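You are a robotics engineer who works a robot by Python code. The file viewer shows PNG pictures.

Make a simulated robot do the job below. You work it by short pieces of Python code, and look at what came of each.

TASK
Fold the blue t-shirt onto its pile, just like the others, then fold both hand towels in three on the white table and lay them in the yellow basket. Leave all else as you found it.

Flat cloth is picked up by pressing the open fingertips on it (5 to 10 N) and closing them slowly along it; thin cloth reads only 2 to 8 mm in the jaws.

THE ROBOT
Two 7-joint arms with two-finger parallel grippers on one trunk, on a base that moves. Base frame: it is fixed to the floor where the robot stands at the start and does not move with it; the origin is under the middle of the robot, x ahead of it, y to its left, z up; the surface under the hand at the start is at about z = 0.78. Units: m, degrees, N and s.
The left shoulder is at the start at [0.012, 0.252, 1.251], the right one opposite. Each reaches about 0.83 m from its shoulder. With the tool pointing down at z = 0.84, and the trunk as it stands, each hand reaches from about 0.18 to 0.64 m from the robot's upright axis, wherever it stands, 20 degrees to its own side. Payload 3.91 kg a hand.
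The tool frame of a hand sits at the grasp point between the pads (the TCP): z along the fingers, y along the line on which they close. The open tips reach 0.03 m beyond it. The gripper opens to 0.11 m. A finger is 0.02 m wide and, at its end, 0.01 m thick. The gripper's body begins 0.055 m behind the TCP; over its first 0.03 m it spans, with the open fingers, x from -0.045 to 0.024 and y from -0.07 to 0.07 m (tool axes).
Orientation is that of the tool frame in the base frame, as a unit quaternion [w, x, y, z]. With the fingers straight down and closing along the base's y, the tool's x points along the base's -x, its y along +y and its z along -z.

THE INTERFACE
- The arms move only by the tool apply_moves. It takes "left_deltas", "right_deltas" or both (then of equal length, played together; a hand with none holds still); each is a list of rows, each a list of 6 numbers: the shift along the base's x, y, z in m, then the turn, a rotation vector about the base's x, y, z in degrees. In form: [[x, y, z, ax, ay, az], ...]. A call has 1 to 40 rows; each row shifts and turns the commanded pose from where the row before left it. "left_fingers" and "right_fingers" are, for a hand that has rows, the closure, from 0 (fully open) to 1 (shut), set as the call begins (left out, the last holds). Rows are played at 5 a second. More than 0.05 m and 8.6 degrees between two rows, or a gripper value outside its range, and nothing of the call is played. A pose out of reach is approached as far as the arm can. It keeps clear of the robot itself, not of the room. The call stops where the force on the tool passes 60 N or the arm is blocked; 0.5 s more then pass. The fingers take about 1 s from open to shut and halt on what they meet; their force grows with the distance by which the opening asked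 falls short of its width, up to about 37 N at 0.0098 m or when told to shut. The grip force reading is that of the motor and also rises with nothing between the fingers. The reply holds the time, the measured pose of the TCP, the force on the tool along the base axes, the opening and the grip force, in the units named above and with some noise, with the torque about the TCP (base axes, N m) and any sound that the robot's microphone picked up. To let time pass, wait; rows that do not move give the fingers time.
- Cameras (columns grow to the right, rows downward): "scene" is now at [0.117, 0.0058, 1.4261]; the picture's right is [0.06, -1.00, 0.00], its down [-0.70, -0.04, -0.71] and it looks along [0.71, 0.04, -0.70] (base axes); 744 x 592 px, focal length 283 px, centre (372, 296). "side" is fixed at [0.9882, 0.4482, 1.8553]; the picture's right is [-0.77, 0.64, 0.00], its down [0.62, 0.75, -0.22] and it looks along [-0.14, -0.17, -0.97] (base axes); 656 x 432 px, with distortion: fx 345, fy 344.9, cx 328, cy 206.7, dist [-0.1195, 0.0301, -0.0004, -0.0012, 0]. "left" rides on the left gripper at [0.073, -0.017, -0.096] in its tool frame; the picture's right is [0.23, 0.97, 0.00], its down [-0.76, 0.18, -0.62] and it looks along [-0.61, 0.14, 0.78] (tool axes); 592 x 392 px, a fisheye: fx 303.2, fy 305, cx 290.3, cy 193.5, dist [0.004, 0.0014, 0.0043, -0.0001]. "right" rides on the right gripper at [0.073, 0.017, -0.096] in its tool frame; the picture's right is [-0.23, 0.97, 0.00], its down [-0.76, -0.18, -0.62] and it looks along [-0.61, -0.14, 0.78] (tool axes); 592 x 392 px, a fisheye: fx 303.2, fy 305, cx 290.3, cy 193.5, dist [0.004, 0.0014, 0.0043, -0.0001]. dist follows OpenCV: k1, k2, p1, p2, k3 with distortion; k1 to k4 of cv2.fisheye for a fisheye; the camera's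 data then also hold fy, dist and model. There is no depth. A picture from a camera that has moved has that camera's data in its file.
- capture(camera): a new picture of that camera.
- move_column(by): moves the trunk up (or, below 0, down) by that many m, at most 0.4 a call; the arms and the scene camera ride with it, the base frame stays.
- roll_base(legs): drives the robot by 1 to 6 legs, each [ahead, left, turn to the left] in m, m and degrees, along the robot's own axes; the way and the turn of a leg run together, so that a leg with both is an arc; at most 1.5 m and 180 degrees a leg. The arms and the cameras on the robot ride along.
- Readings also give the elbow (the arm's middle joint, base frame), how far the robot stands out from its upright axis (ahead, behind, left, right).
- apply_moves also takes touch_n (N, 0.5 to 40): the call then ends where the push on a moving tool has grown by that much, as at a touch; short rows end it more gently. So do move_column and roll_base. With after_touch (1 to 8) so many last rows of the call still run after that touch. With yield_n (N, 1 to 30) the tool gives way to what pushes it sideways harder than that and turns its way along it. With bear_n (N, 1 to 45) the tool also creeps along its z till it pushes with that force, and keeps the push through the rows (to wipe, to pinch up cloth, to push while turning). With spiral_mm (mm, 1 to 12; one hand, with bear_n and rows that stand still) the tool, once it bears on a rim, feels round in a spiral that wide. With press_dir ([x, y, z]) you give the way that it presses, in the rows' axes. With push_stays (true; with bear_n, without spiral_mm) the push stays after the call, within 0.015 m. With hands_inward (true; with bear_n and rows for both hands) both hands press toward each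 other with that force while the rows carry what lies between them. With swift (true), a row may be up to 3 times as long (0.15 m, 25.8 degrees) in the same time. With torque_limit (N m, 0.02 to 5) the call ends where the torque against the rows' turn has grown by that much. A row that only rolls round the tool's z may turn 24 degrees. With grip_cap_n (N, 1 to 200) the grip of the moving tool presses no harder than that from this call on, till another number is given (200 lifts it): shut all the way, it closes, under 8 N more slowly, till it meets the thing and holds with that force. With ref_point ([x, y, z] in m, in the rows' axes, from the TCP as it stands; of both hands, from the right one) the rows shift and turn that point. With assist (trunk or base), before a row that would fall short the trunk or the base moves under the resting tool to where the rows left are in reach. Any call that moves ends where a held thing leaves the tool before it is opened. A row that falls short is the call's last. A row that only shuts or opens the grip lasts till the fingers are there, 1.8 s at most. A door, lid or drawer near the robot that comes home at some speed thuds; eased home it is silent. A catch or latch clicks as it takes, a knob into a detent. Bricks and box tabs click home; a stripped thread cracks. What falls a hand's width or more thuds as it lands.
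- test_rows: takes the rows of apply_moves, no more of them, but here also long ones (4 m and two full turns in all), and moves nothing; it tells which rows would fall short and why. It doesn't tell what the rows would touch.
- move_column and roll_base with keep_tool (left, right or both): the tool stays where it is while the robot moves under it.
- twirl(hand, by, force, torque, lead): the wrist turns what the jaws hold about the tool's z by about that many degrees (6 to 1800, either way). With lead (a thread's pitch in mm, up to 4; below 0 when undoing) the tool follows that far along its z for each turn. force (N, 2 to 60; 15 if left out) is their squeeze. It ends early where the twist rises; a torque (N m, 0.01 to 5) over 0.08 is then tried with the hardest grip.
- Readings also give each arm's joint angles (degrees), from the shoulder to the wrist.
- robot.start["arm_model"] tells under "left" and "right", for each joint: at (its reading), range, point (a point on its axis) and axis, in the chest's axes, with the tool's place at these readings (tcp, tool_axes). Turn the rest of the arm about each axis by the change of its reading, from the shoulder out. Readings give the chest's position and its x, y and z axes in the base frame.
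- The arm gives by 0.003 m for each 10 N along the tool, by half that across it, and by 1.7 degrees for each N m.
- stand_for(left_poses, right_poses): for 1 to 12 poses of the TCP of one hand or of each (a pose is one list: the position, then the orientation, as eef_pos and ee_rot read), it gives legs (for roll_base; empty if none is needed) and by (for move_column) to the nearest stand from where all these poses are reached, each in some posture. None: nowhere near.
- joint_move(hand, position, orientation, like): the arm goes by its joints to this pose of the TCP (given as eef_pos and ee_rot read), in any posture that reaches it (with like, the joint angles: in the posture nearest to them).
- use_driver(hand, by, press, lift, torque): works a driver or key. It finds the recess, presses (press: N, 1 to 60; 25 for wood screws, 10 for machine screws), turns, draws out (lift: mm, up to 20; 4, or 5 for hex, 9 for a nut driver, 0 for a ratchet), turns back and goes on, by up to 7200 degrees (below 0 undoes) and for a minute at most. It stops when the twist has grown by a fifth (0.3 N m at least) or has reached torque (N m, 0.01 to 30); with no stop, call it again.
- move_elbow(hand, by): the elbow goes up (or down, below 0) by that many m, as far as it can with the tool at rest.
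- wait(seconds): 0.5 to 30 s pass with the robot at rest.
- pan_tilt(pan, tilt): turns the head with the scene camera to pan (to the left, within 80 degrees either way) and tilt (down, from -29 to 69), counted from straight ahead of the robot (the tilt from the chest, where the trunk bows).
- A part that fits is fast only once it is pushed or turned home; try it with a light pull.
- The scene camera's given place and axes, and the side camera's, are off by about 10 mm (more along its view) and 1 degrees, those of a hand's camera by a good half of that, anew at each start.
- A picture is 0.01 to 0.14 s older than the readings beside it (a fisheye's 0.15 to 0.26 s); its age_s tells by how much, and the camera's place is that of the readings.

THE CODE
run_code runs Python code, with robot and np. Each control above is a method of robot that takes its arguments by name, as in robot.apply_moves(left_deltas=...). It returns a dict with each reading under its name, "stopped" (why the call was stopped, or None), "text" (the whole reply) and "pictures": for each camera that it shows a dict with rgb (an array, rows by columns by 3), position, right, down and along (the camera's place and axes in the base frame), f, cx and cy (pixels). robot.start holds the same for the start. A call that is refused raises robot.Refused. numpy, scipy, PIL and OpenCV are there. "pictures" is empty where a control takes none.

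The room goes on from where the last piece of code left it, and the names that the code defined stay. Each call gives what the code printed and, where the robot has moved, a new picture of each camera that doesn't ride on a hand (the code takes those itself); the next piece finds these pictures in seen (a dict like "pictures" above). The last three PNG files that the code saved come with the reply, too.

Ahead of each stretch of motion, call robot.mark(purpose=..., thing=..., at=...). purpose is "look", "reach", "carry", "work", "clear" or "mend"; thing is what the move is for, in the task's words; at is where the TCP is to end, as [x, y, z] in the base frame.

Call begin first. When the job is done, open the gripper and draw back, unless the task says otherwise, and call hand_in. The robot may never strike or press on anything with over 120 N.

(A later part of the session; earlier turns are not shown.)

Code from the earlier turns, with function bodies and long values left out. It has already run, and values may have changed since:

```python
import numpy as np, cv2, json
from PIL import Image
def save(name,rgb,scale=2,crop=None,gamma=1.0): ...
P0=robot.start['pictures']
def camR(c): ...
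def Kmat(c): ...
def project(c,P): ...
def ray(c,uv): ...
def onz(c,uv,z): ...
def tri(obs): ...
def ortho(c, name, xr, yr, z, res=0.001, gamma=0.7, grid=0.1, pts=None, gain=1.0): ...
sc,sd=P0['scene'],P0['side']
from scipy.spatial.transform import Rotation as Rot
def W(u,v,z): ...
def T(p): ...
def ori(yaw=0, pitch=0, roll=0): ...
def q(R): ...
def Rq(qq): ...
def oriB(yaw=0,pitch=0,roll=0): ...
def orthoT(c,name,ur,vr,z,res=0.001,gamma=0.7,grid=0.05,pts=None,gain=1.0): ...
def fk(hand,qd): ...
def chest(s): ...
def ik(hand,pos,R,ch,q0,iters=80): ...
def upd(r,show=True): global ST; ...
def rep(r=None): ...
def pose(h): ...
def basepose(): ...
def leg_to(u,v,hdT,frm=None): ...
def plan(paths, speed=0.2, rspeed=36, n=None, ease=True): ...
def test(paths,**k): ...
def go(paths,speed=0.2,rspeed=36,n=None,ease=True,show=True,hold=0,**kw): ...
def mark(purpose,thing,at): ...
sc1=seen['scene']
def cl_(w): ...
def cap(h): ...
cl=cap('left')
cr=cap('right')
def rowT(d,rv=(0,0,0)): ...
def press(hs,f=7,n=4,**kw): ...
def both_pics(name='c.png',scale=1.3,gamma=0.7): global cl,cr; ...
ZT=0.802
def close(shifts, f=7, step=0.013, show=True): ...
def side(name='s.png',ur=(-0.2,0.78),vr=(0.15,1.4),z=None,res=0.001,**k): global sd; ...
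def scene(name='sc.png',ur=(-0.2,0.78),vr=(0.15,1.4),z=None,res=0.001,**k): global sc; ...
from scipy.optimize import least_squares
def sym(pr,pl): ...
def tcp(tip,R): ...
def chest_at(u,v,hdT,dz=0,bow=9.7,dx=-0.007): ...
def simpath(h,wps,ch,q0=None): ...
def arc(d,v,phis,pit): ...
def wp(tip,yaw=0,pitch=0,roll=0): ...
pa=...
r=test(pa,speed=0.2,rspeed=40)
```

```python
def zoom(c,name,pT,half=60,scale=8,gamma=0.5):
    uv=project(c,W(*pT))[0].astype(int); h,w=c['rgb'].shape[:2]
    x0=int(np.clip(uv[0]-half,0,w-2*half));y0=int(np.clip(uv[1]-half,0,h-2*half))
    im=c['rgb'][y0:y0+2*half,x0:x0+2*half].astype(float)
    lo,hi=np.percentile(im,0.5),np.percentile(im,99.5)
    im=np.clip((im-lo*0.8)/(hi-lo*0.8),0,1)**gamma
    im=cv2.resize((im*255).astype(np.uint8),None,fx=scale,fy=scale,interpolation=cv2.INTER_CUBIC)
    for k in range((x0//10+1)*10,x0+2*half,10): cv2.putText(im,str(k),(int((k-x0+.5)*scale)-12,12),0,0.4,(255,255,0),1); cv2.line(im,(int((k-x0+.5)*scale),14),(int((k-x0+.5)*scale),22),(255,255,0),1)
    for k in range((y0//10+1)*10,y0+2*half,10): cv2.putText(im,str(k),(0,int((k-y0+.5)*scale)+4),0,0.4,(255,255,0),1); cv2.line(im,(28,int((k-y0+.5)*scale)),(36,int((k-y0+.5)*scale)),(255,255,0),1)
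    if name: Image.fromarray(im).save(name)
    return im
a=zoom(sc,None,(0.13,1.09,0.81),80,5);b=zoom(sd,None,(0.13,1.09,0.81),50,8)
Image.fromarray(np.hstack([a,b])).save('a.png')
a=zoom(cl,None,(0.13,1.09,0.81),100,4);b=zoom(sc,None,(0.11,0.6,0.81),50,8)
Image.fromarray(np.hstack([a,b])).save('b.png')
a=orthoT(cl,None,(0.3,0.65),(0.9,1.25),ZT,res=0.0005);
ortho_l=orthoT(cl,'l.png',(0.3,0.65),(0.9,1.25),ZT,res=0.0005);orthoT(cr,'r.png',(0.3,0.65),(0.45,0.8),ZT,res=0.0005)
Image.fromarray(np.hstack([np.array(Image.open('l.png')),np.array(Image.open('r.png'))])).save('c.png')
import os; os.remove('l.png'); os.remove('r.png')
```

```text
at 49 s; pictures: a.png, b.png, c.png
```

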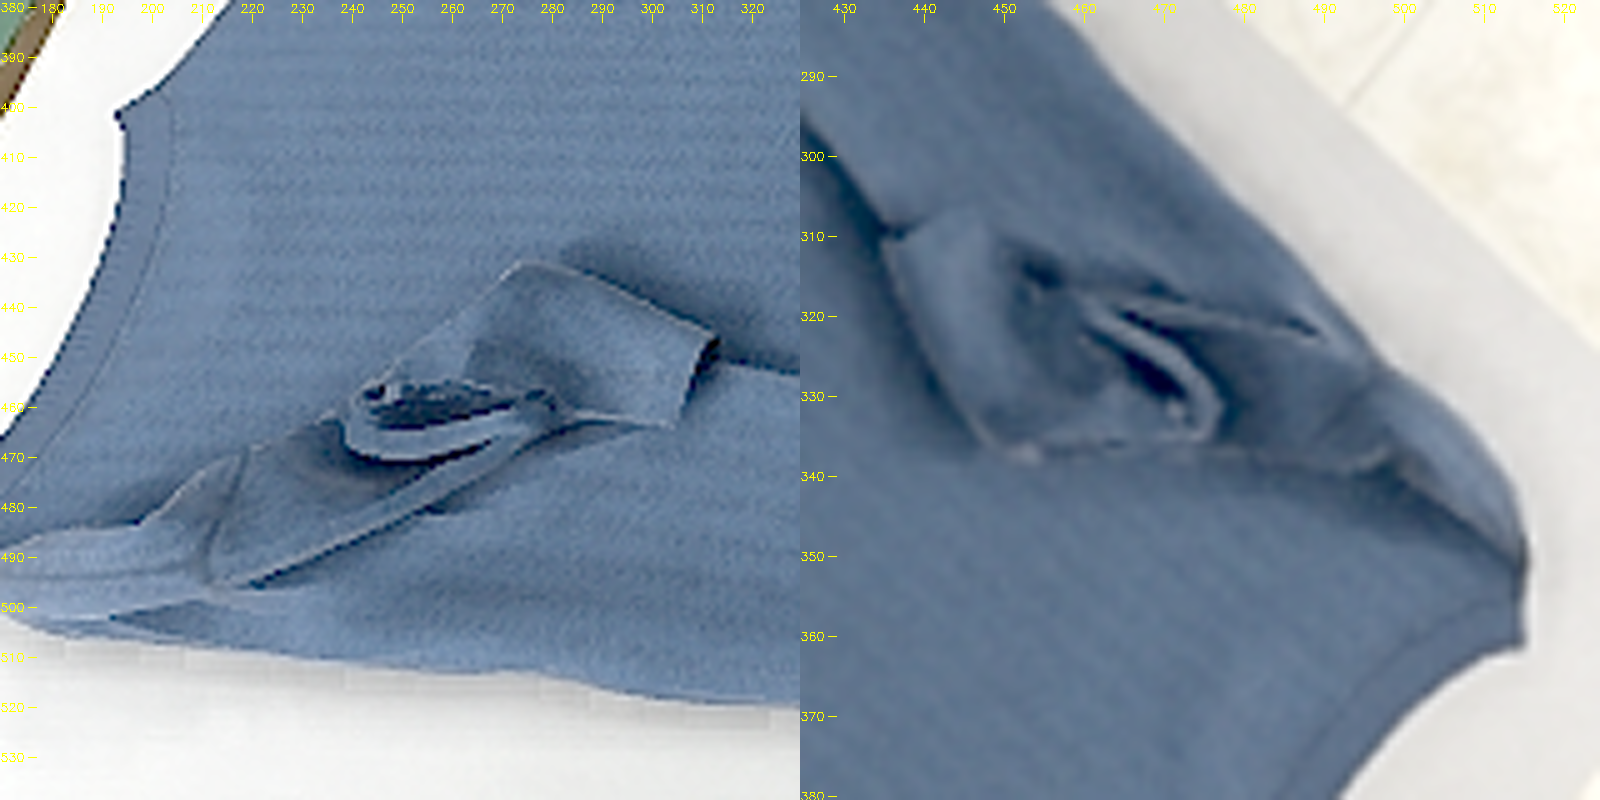

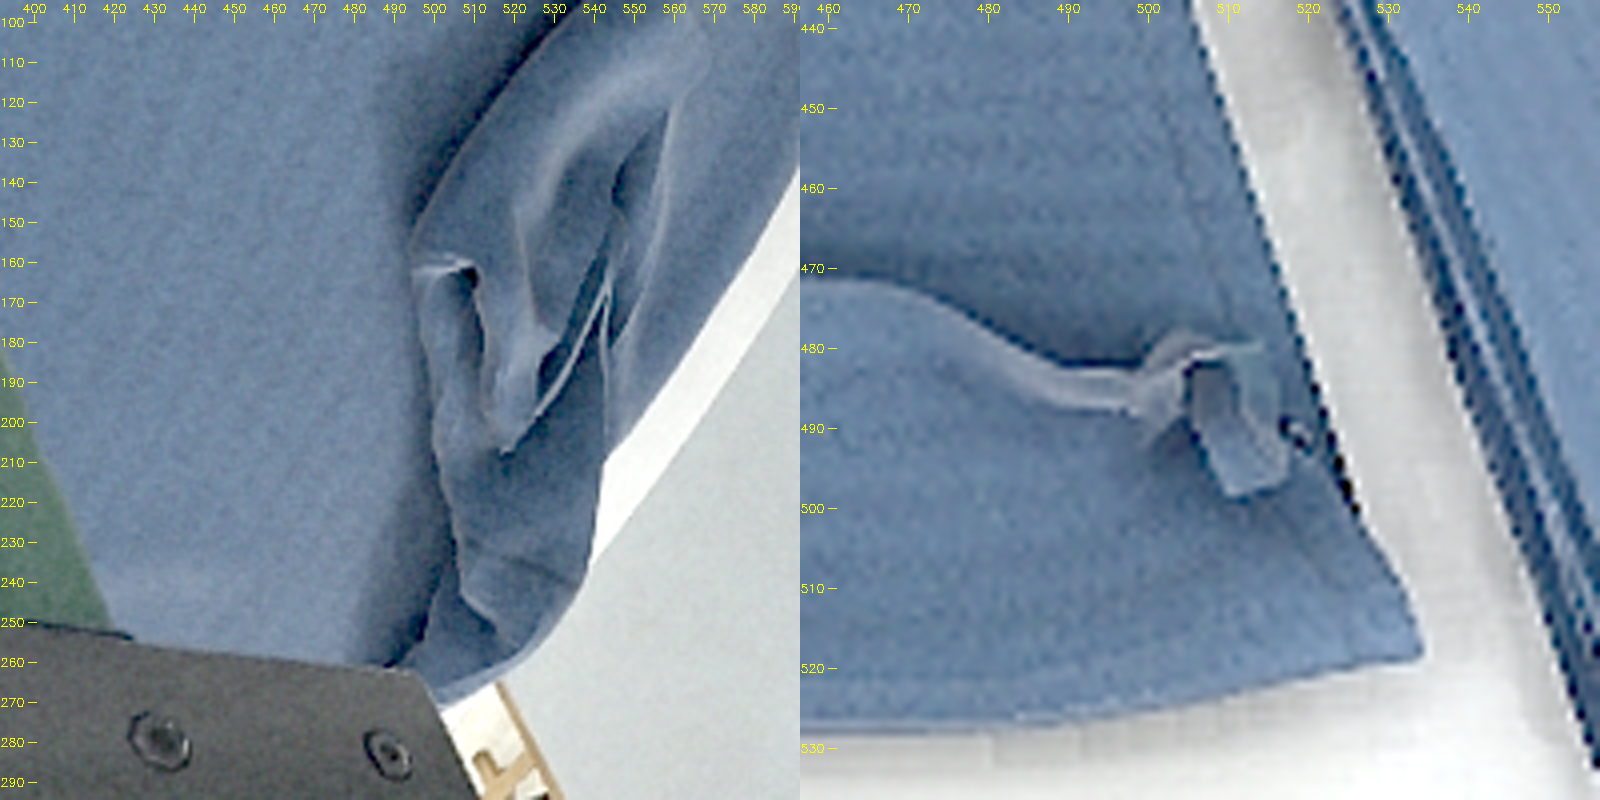

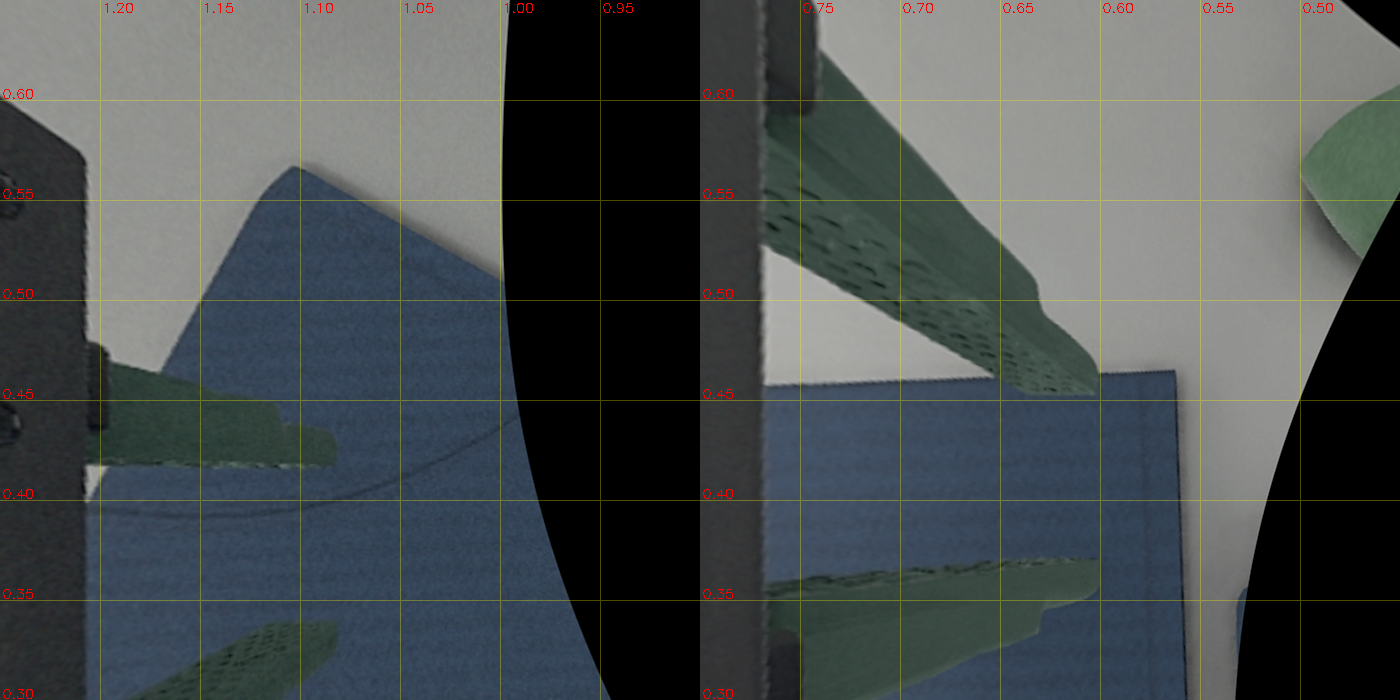

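```python
def refine(c,uv,w=3):
    g=cv2.cvtColor(c['rgb'],cv2.COLOR_RGB2GRAY).astype(np.float32)
    p=cv2.cornerSubPix(g,np.array([[uv]],np.float32),(w,w),(-1,-1),(3,40,0.01))[0,0]
    return p if np.linalg.norm(p-uv)<2.5 else np.array(uv,float)
obs=[] # (camname,cam,point,uv)
def add(n,c,d):
    for k,uv in d.items(): obs.append((n,c,k,refine(c,uv) if not k.startswith('t_') else np.array(uv,float)))
add('scene',sc,dict(hemfar=(477,344),armfar=(327,342),cufffar=(334,327),tipfar=(294,307),neckfar=(193,402),necknear=(157,479),t_nl=(90,554),t_fr=(615,279.5),gcorner=(502,288)))
add('side',sd,dict(hemfar=(276,286),armfar=(373,385),cufffar=(360,391),neckfar=(488,404),necknear=(515,361),t_nl=(547,347),t_fr=(98.8,227),gcorner=(189,306)))
add('scene',sc1,dict(hem0=(502,398.5),arm0=(325,392),cuff0=(330.5,411),t_nl=(167,433.5),t_fr=(599,252.5),neckn0=(233,331)))
add('side',P0['side'],dict(hem0=(350.5,208),arm0=(450.8,300),cuff0=(455.5,284.8),neckn0=(482.5,410)))
add('scene',P0['scene'],dict(arm0=(153.5,295),cuff0=(153.5,304.5),t_fr=(415.5,200.5)))
known=dict(hem0=(0.119,0.560),cuff0=(0.072,0.970),arm0=(0.116,0.990),hemfar=(0.465,0.563),tipfar=(0.567,1.103))
names=sorted({o[2] for o in obs})
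def corr(c,x):
    c2=dict(c); Rm=camR(c); Rn=Rot.from_rotvec(x[3:]).as_matrix()@Rm
    c2['position']=np.array(c['position'])+Rm.T@x[:3]; c2['right'],c2['down'],c2['along']=Rn; return c2
p0=[]
for k in names:
    o=[o for o in obs if o[2]==k][0]; p0+=list(T(onz(o[1],o[3],ZT)[0])[:2])
def res(x):
    X={'scene':x[:6],'side':x[6:12]}; P={k:x[12+2*i:14+2*i] for i,k in enumerate(names)}
    r=[]
    for n,c,k,uv in obs: r+=list((project(corr(c,X[n]),W(*P[k],ZT))[0]-uv)/0.7)
    for k,v in known.items(): r+=list((P[k]-v)/0.004)
    r+=list(x[:12]/np.tile([.01,.01,.015,.017,.017,.017],2))
    return np.array(r)
sol=least_squares(res,np.r_[np.zeros(12),p0],loss='soft_l1')
CX={'scene':sol.x[:6],'side':sol.x[6:12]}
print({k:(v[:3],np.degrees(v[3:])) for k,v in CX.items()}); print(sol.fun.round(1))
print({k:sol.x[12+2*i:14+2*i].round(3) for i,k in enumerate(names)})
def cap(h):
    c=robot.capture(camera=h)['pictures'][h]
    return corr(c,CX[h]) if h in CX else c
side(ur=(-0.1,0.78));scene(ur=(-0.1,0.78))
for nm,o in (('sleeve top',[(sc,(241,466)),(sd,(476.5,333)),(cl,(518,207))]),('fold tip',[(sc,(274,431)),(sd,(451,338)),(cl,(495,160))]),('cuff',[(sc,(304,464)),(sd,(446,307))])):
    p,e=tri(o); print(nm,T(p),np.round(e,3))
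```

```text
{'scene': (array([-0.0022, -0.0017,  0.0014]), array([-0.951 , -1.0151, -0.2291])), 'side': (array([ 0.0065,  0.0036, -0.0095]), array([0.4051, 0.5636, 0.8563]))}
[ 0.   0.1  0.6  0.   0.3 -0.1 -0.1  0.9 -1.6 -0.3  0.1 -0.1  0.7  0.  -0.1  0.4 -0.1 -0.7 -1.2  0.   0.4  0.3  0.3  0.1 -3.5 -0.8  0.3 -0.1  0.5 -2.8 -0.2
 -0.5  0.2 -0.4  0.7  0.6  0.2  0.  -0.5  0.2 -2.2 -0.9 -0.2 -0.1  0.3 -0.1  0.   0.8  0.1  0.9 -0.2  1.   0.4  0.1 -0.2  0.3  0.5  0.4 -0.2 -0.6  1.3  1.
 -0.6 -2.5 -0.3 -2.3 -1.7  3.   2.4 -0.2 -0.2 -0.2  0.1 -1.  -1.  -0.2  0.7  0.4 -0.6  0.4  0.6  0.9]
{'arm0': array([0.115, 0.981]), 'armfar': array([0.448, 0.984]), 'cuff0': array([0.069, 0.96 ]), 'cufffar': array([0.496, 0.966]), 'gcorner': array([0.693, 0.433]), 'hem0': array([0.124, 0.564]), 'hemfar': array([0.458, 0.575]), 'neckfar': array([0.262, 1.266]), 'neckn0': array([0.282, 1.273]), 'necknear': array([0.108, 1.254]), 't_fr': array([0.752, 0.029]), 't_nl': array([0.001, 1.299]), 'tipfar': array([0.577, 1.102])}
sleeve top [0.1323 1.0955 0.8241] [0.002 0.003 0.001]
fold tip [0.1983 1.0537 0.8173] [0.002 0.002 0.002]
cuff [0.1409 0.9786 0.8196] [0.003 0.003]
at 49 s; pictures: s.png, sc.png
```

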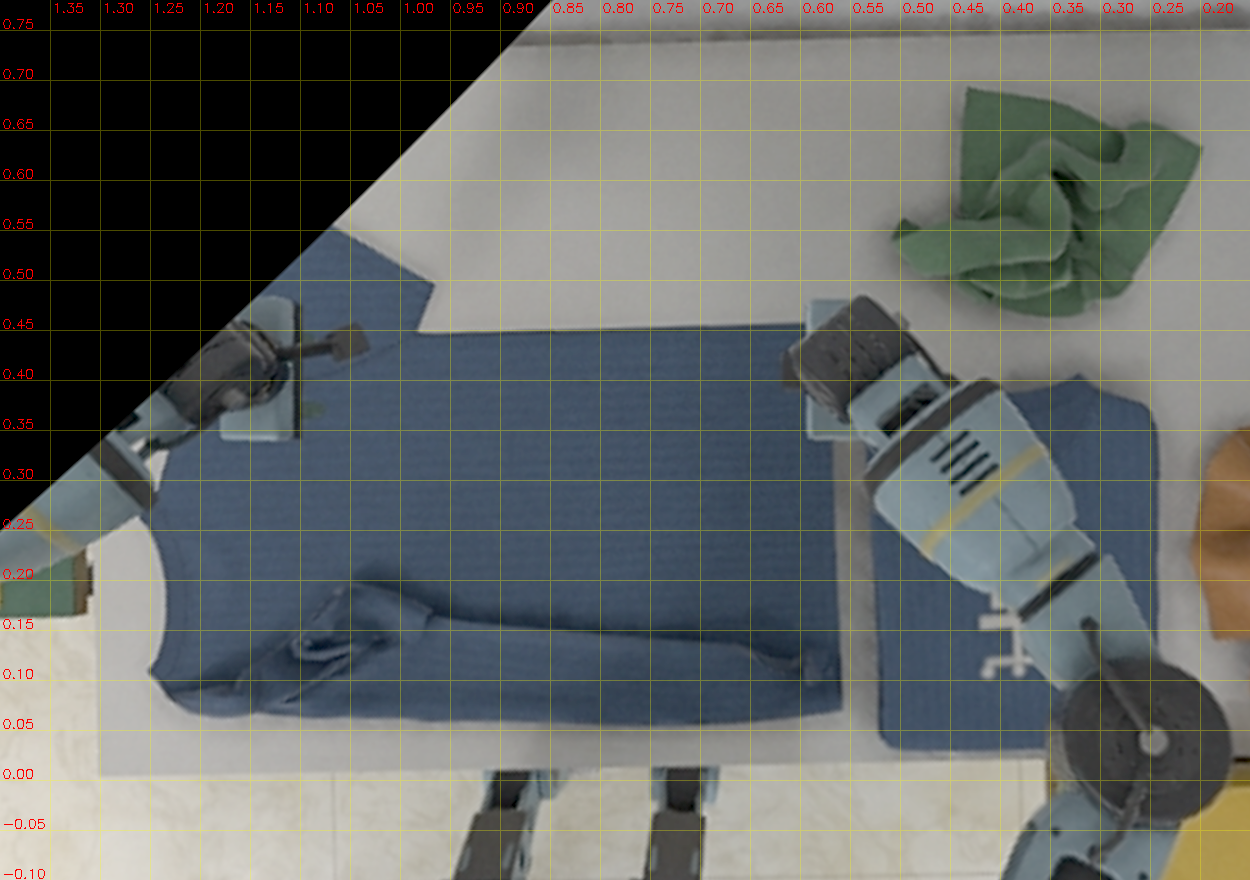

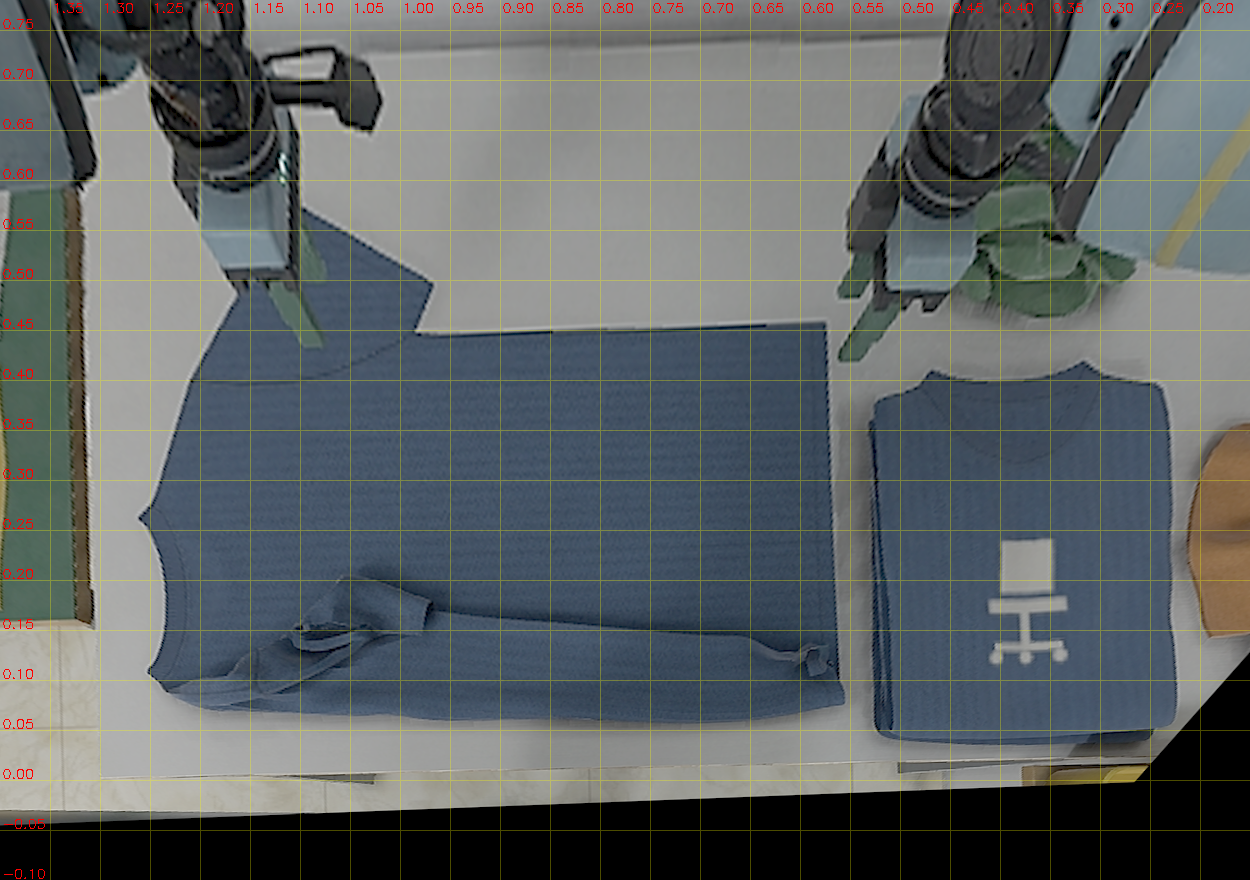

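```python
pa={'left':[((0.137,1.08,0.885),ori(90))],'right':[((0.115,0.587,0.885),ori(90))]}
r=test(pa)
if 'every row' in r['text']:
    mark('mend','blue t-shirt',(0.137,1.08,0.842))
    go(pa,hold=1)
    both_pics(gamma=0.5)
    a=zoom(cl,None,(0.137,1.08,0.815),130,3);b=zoom(cr,None,(0.115,0.587,0.81),130,3)
    Image.fromarray(np.hstack([a,b])).save('a.png')
```

```text
test 9 rows: every row is in reach
  l T [0.1373 1.0798 0.8848] F [-0.1 -0.2  0.3] w 0.0445 g 0.1 q [96, 55, -124, 132, -119, 64, -6]
  r T [0.1148 0.5879 0.8846] F [-0.2  0.2  0.1] w 0.0448 g 0.0 q [84, 60, -112, 135, 57, -71, -9]
  >> left joints allow a turn about the tool's z of: [170.0, -190.0]
  >> right joints allow a turn about the tool's z of: [190.0, -170.0]
at 51 s; pictures: scene, side, c.png, a.png
```

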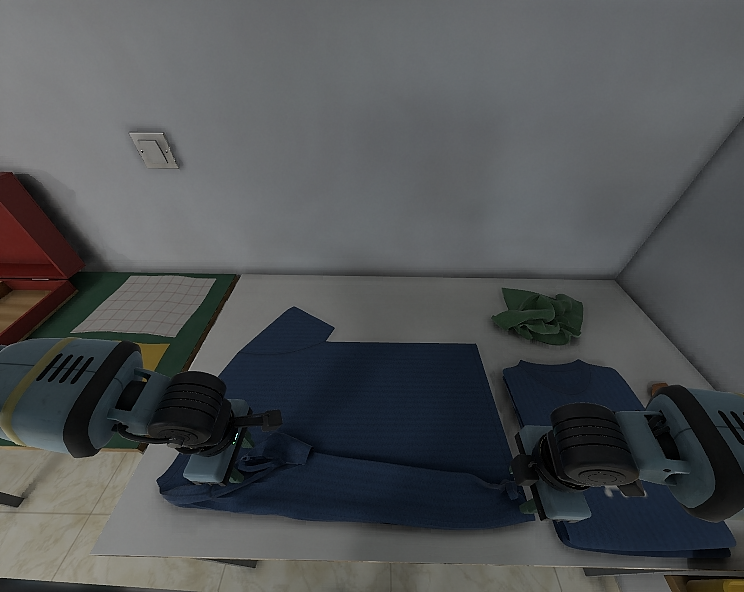

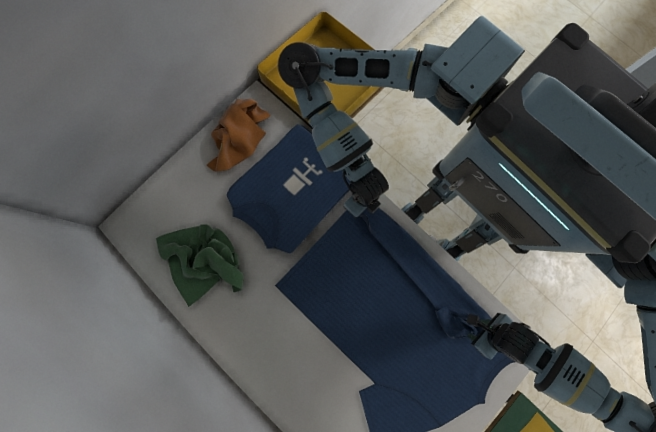

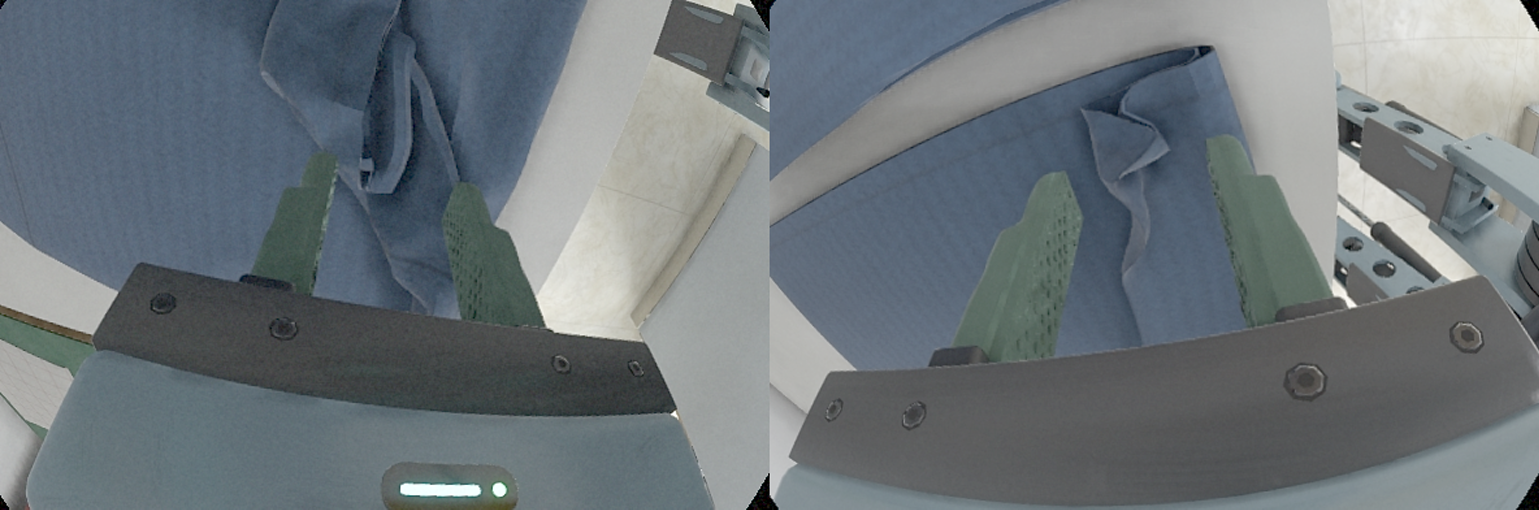

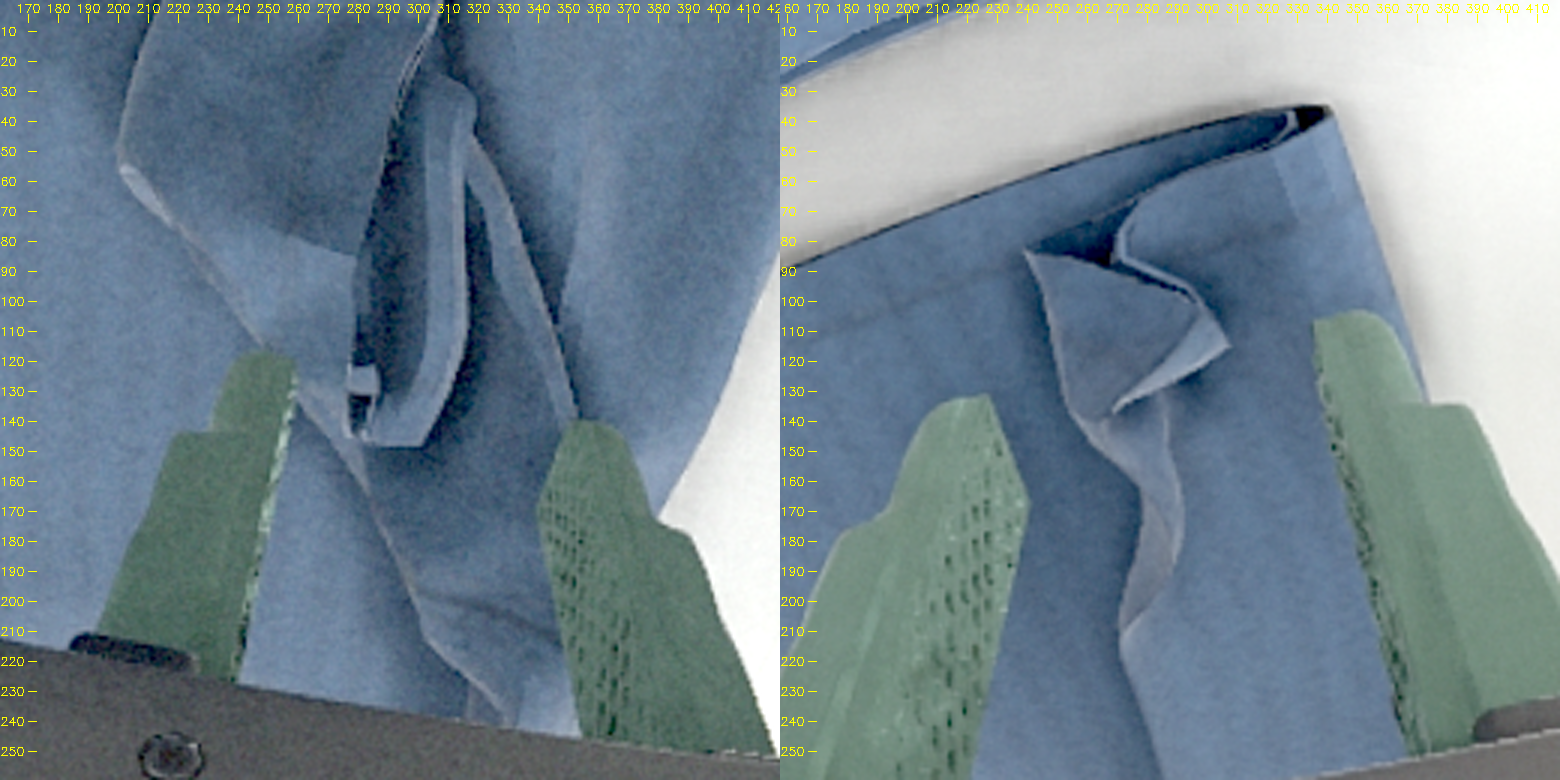

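```python
print(T(onz(cl,[(297,120),(297,147),(310,30)],0.824)),T(onz(cr,[(275,105),(240,84),(307,115)],0.818)))
pl=T(onz(cl,[(297,115)],0.824))[0]; pr=T(onz(cr,[(275,108)],0.818))[0]
go({'left':[((pl[0],pl[1],0.841),ori(90))],'right':[((pr[0],pr[1],0.839),ori(90))]},speed=0.08,hold=1)
both_pics('a.png',gamma=0.5)
```

```text
[[0.1348 1.0769 0.824 ]
 [0.1306 1.0941 0.824 ]
 [0.1403 1.0258 0.824 ]] [[0.121  0.5782 0.818 ]
 [0.1367 0.561  0.818 ]
 [0.1045 0.5885 0.818 ]]
  l T [0.1358 1.0741 0.8417] F [-0.8  0.6  3.4] w 0.0445 g 0.0 q [89, 52, -125, 126, -124, 62, -4]
  r T [0.1209 0.5801 0.8402] F [0.  0.5 0.8] w 0.0448 g 0.1 q [79, 58, -114, 128, 53, -66, -11]
  >> left joints allow a turn about the tool's z of: [180.0, -190.0]
  >> right joints allow a turn about the tool's z of: [190.0, -170.0]
at 53 s; pictures: scene, side, a.png
```

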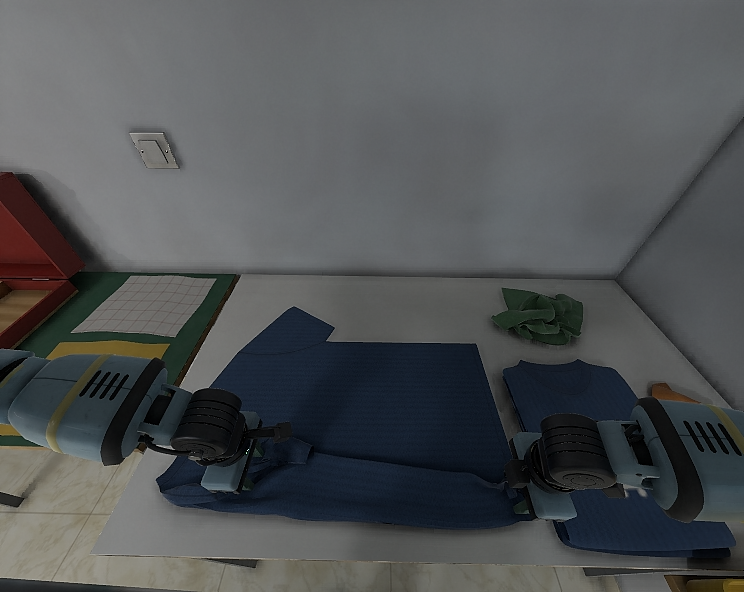

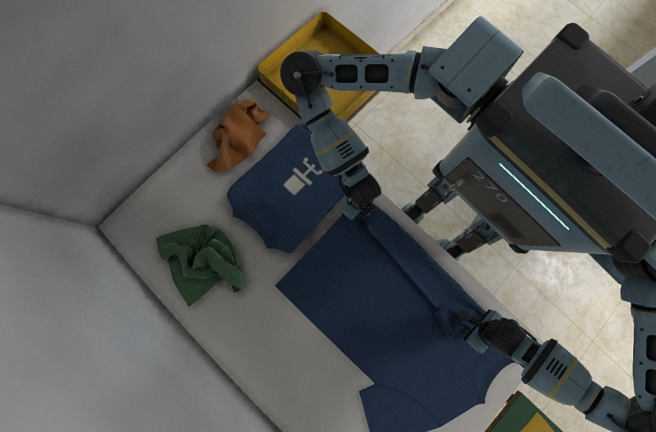

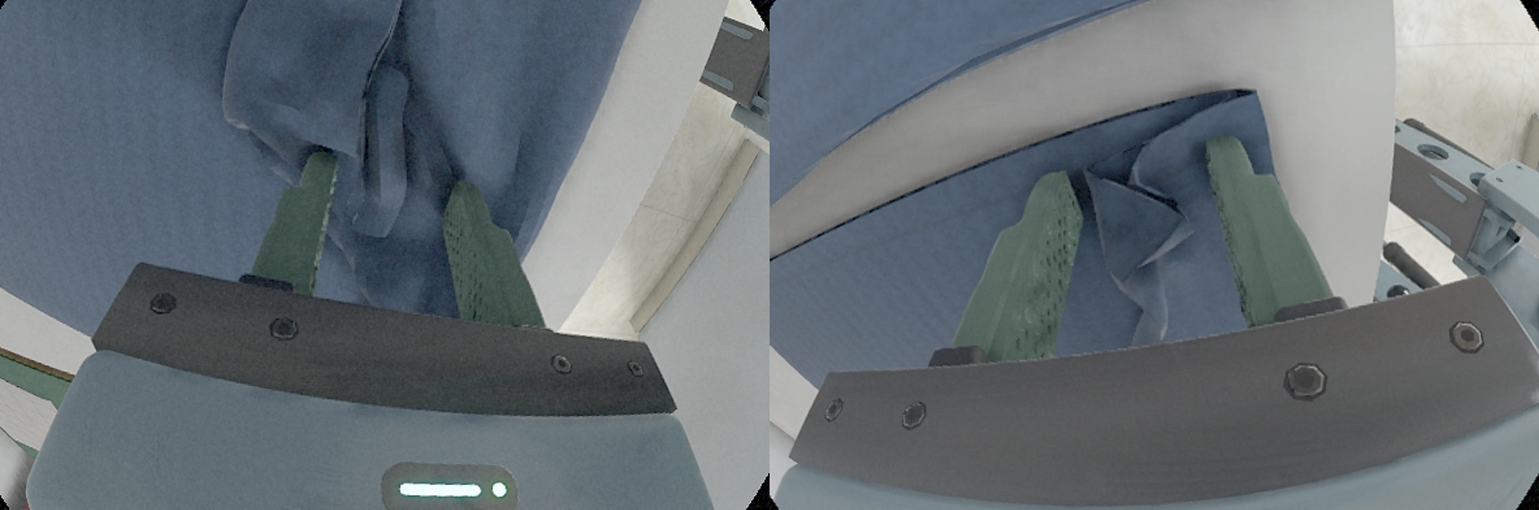

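```python
upd(robot.apply_moves(left_deltas=[rowT((0,0,0.004))]+[[0]*6]*3,right_deltas=[rowT((0,0,0.002))]+[[0]*6]*3,left_fingers=1,right_fingers=1))
pl,_=pose('left');pr,_=pose('right')
go({'left':[(pl+[0.04,0.005,0.03],ori(90,-12))],'right':[(pr+[0.012,0,0.012],ori(90,-12))]},speed=0.1)
side(ur=(-0.1,0.5));scene(ur=(-0.1,0.5));both_pics(gamma=0.5)
```

```text
l T [0.1362 1.0741 0.8455] F [-0.2 -0.1  1. ] w 0.0061 g 2.8 q [90, 52, -124, 127, -123, 62, -4]
  r T [0.1209 0.5802 0.8418] F [-0.3  0.7  0.7] w 0.0042 g 37.1 q [79, 58, -114, 128, 53, -67, -11]
  >> left joints allow a turn about the tool's z of: [180.0, -190.0]
  >> right joints allow a turn about the tool's z of: [190.0, -170.0]
  l T [0.1762 1.0794 0.8753] F [-0.3 -0.1 -0.3] w 0.0030 g 36.8 q [96, 49, -122, 116, -96, 64, -23]
  r T [0.1338 0.58   0.8541] F [0.  0.5 0. ] w 0.0042 g 37.2 q [82, 56, -111, 120, 74, -70, -22]
  >> left joints allow a turn about the tool's z of: [150.0, -190.0]
  >> right joints allow a turn about the tool's z of: [200.0, -150.0]
at 57 s; pictures: scene, side, s.png, sc.png, c.png
```

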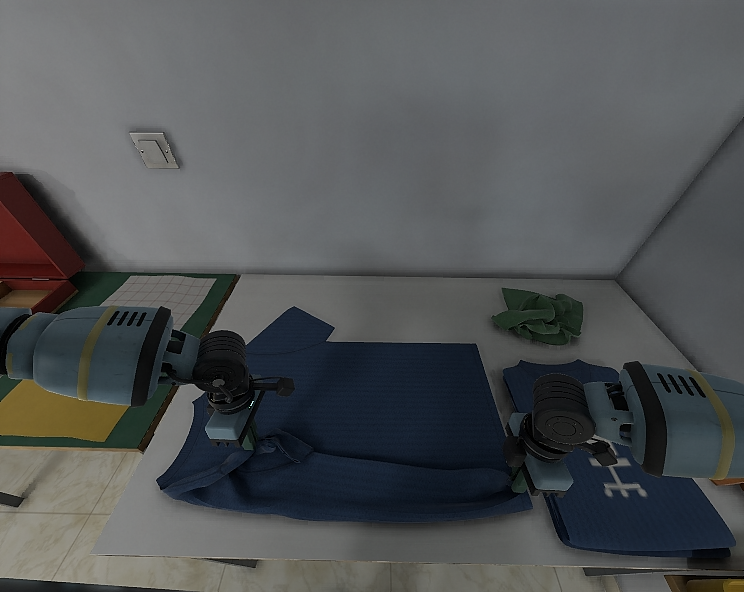

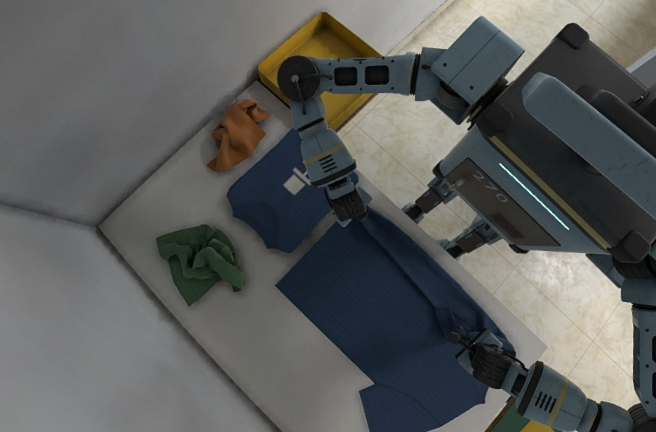

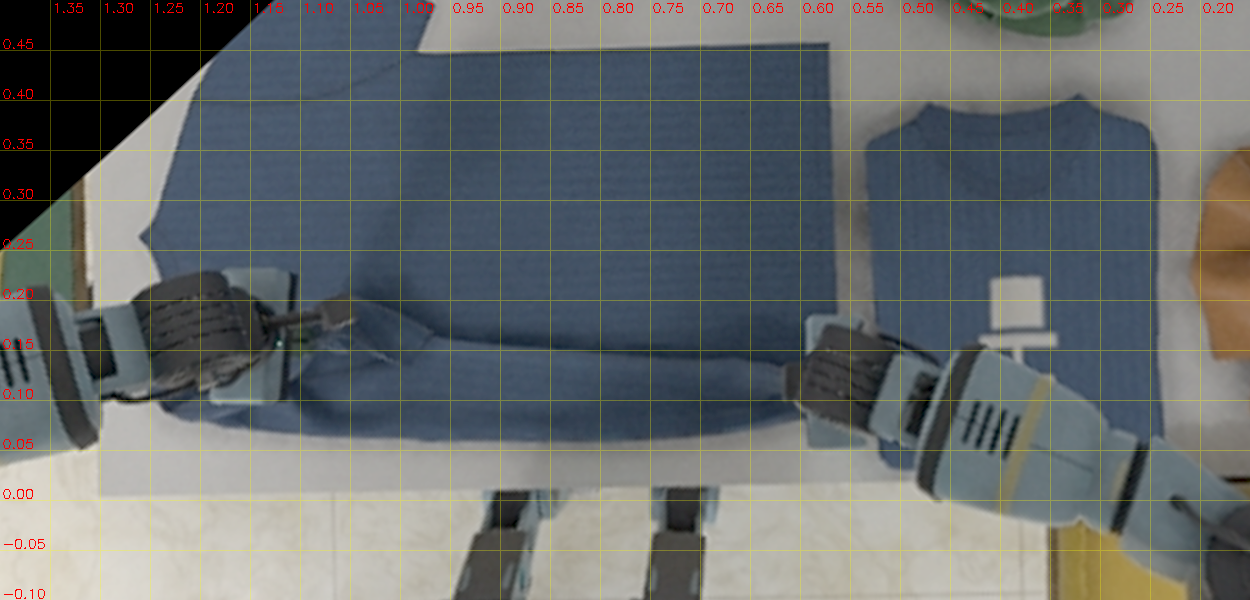

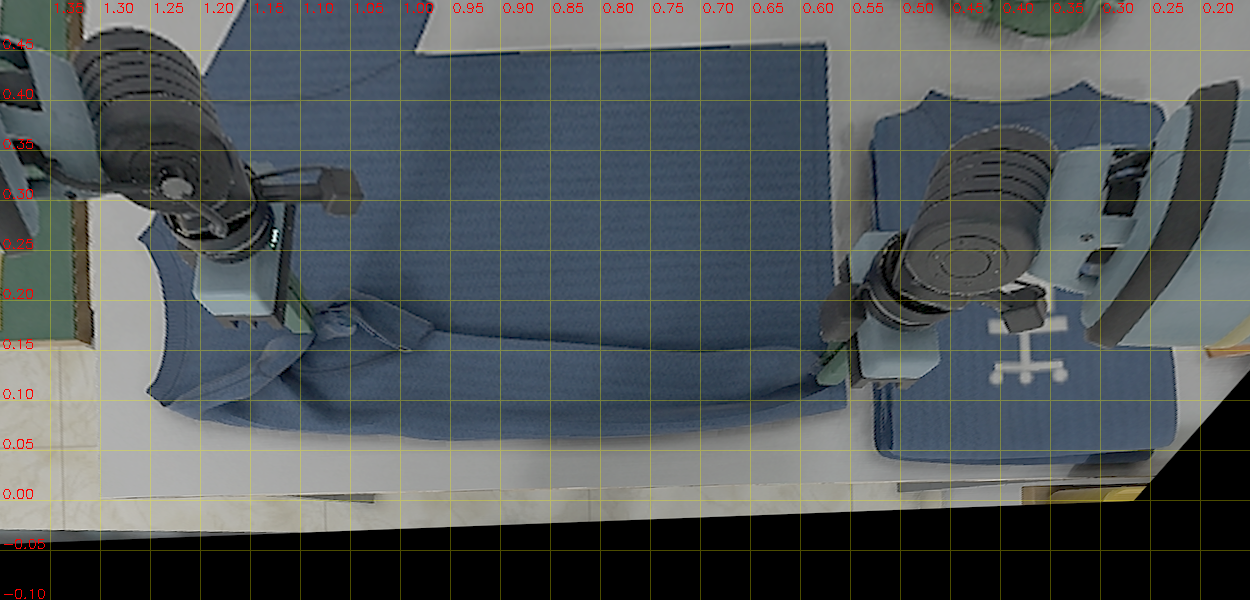

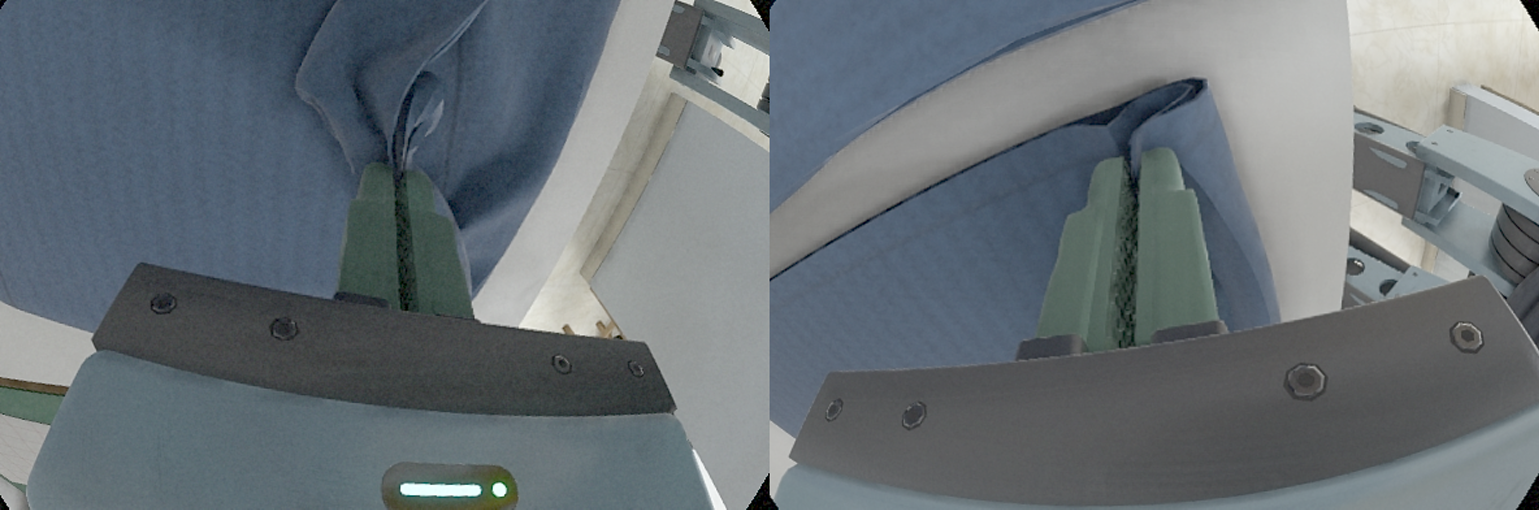

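```python
pa={'left':[wp((0.11,1.115,0.875),90,-12),wp((0.02,1.125,0.875),90,-12)],'right':[wp((0.085,0.578,0.836),90,-12),wp((0.035,0.577,0.828),90,-12)]}
r=test(pa,speed=0.1)
if 'every row' in r['text']:
    go(pa,speed=0.1)
    side(ur=(-0.1,0.5));scene(ur=(-0.1,0.5));both_pics(gamma=0.5)
```

```text
test 10 rows: left hand would fall short: row 10 (row 10: joint 4 at its end (1 is at the shoulder); short by 0.005 m and 0.0 degrees; the last pose is in reach with the trunk moved by -0.5 m; with assist the robot looks for a place from which the rows are in reach)
at 57 s; pictures: scene, side
```

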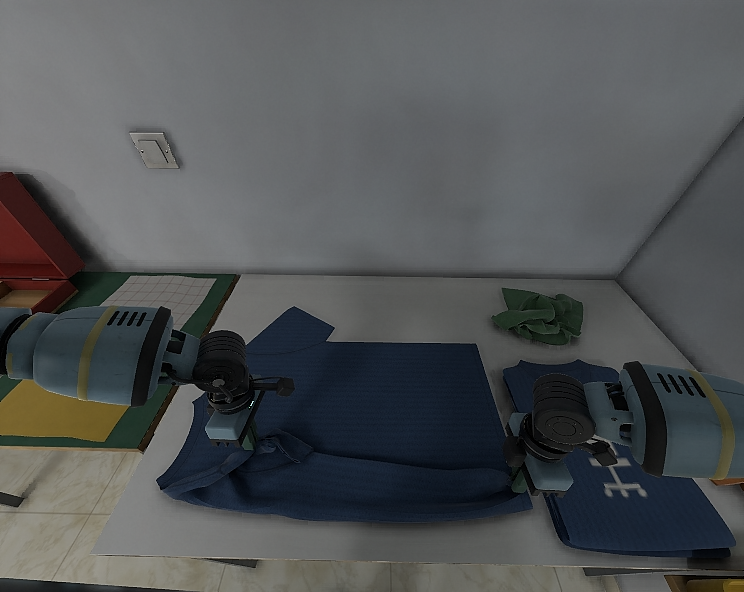

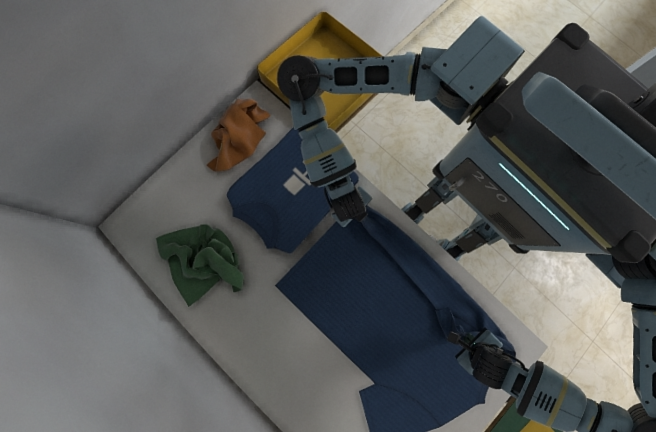

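```python
pa={'left':[wp((0.11,1.115,0.885),90,-18),wp((0.01,1.125,0.895),90,-25)],'right':[wp((0.085,0.578,0.838),90,-12),wp((0.035,0.577,0.83),90,-14)]}
r=test(pa,speed=0.1)
if 'every row' in r['text']:
    go(pa,speed=0.1)
    side(ur=(-0.1,0.5));scene(ur=(-0.1,0.5));both_pics(gamma=0.5)
```

```text
test 10 rows: every row is in reach
  l T [0.0215 1.1241 0.9221] F [-0.2 -0.4 -0.4] w 0.0030 g 37.1 q [96, 69, -124, 140, -96, 75, -20]
  r T [0.0415 0.5763 0.8583] F [ 0.3  1.2 -0.1] w 0.0042 g 37.1 q [79, 62, -116, 135, 64, -70, -12]
  >> left joints allow a turn about the tool's z of: [150.0, -190.0]
  >> right joints allow a turn about the tool's z of: [190.0, -170.0]
at 60 s; pictures: scene, side, s.png, sc.png, c.png
```

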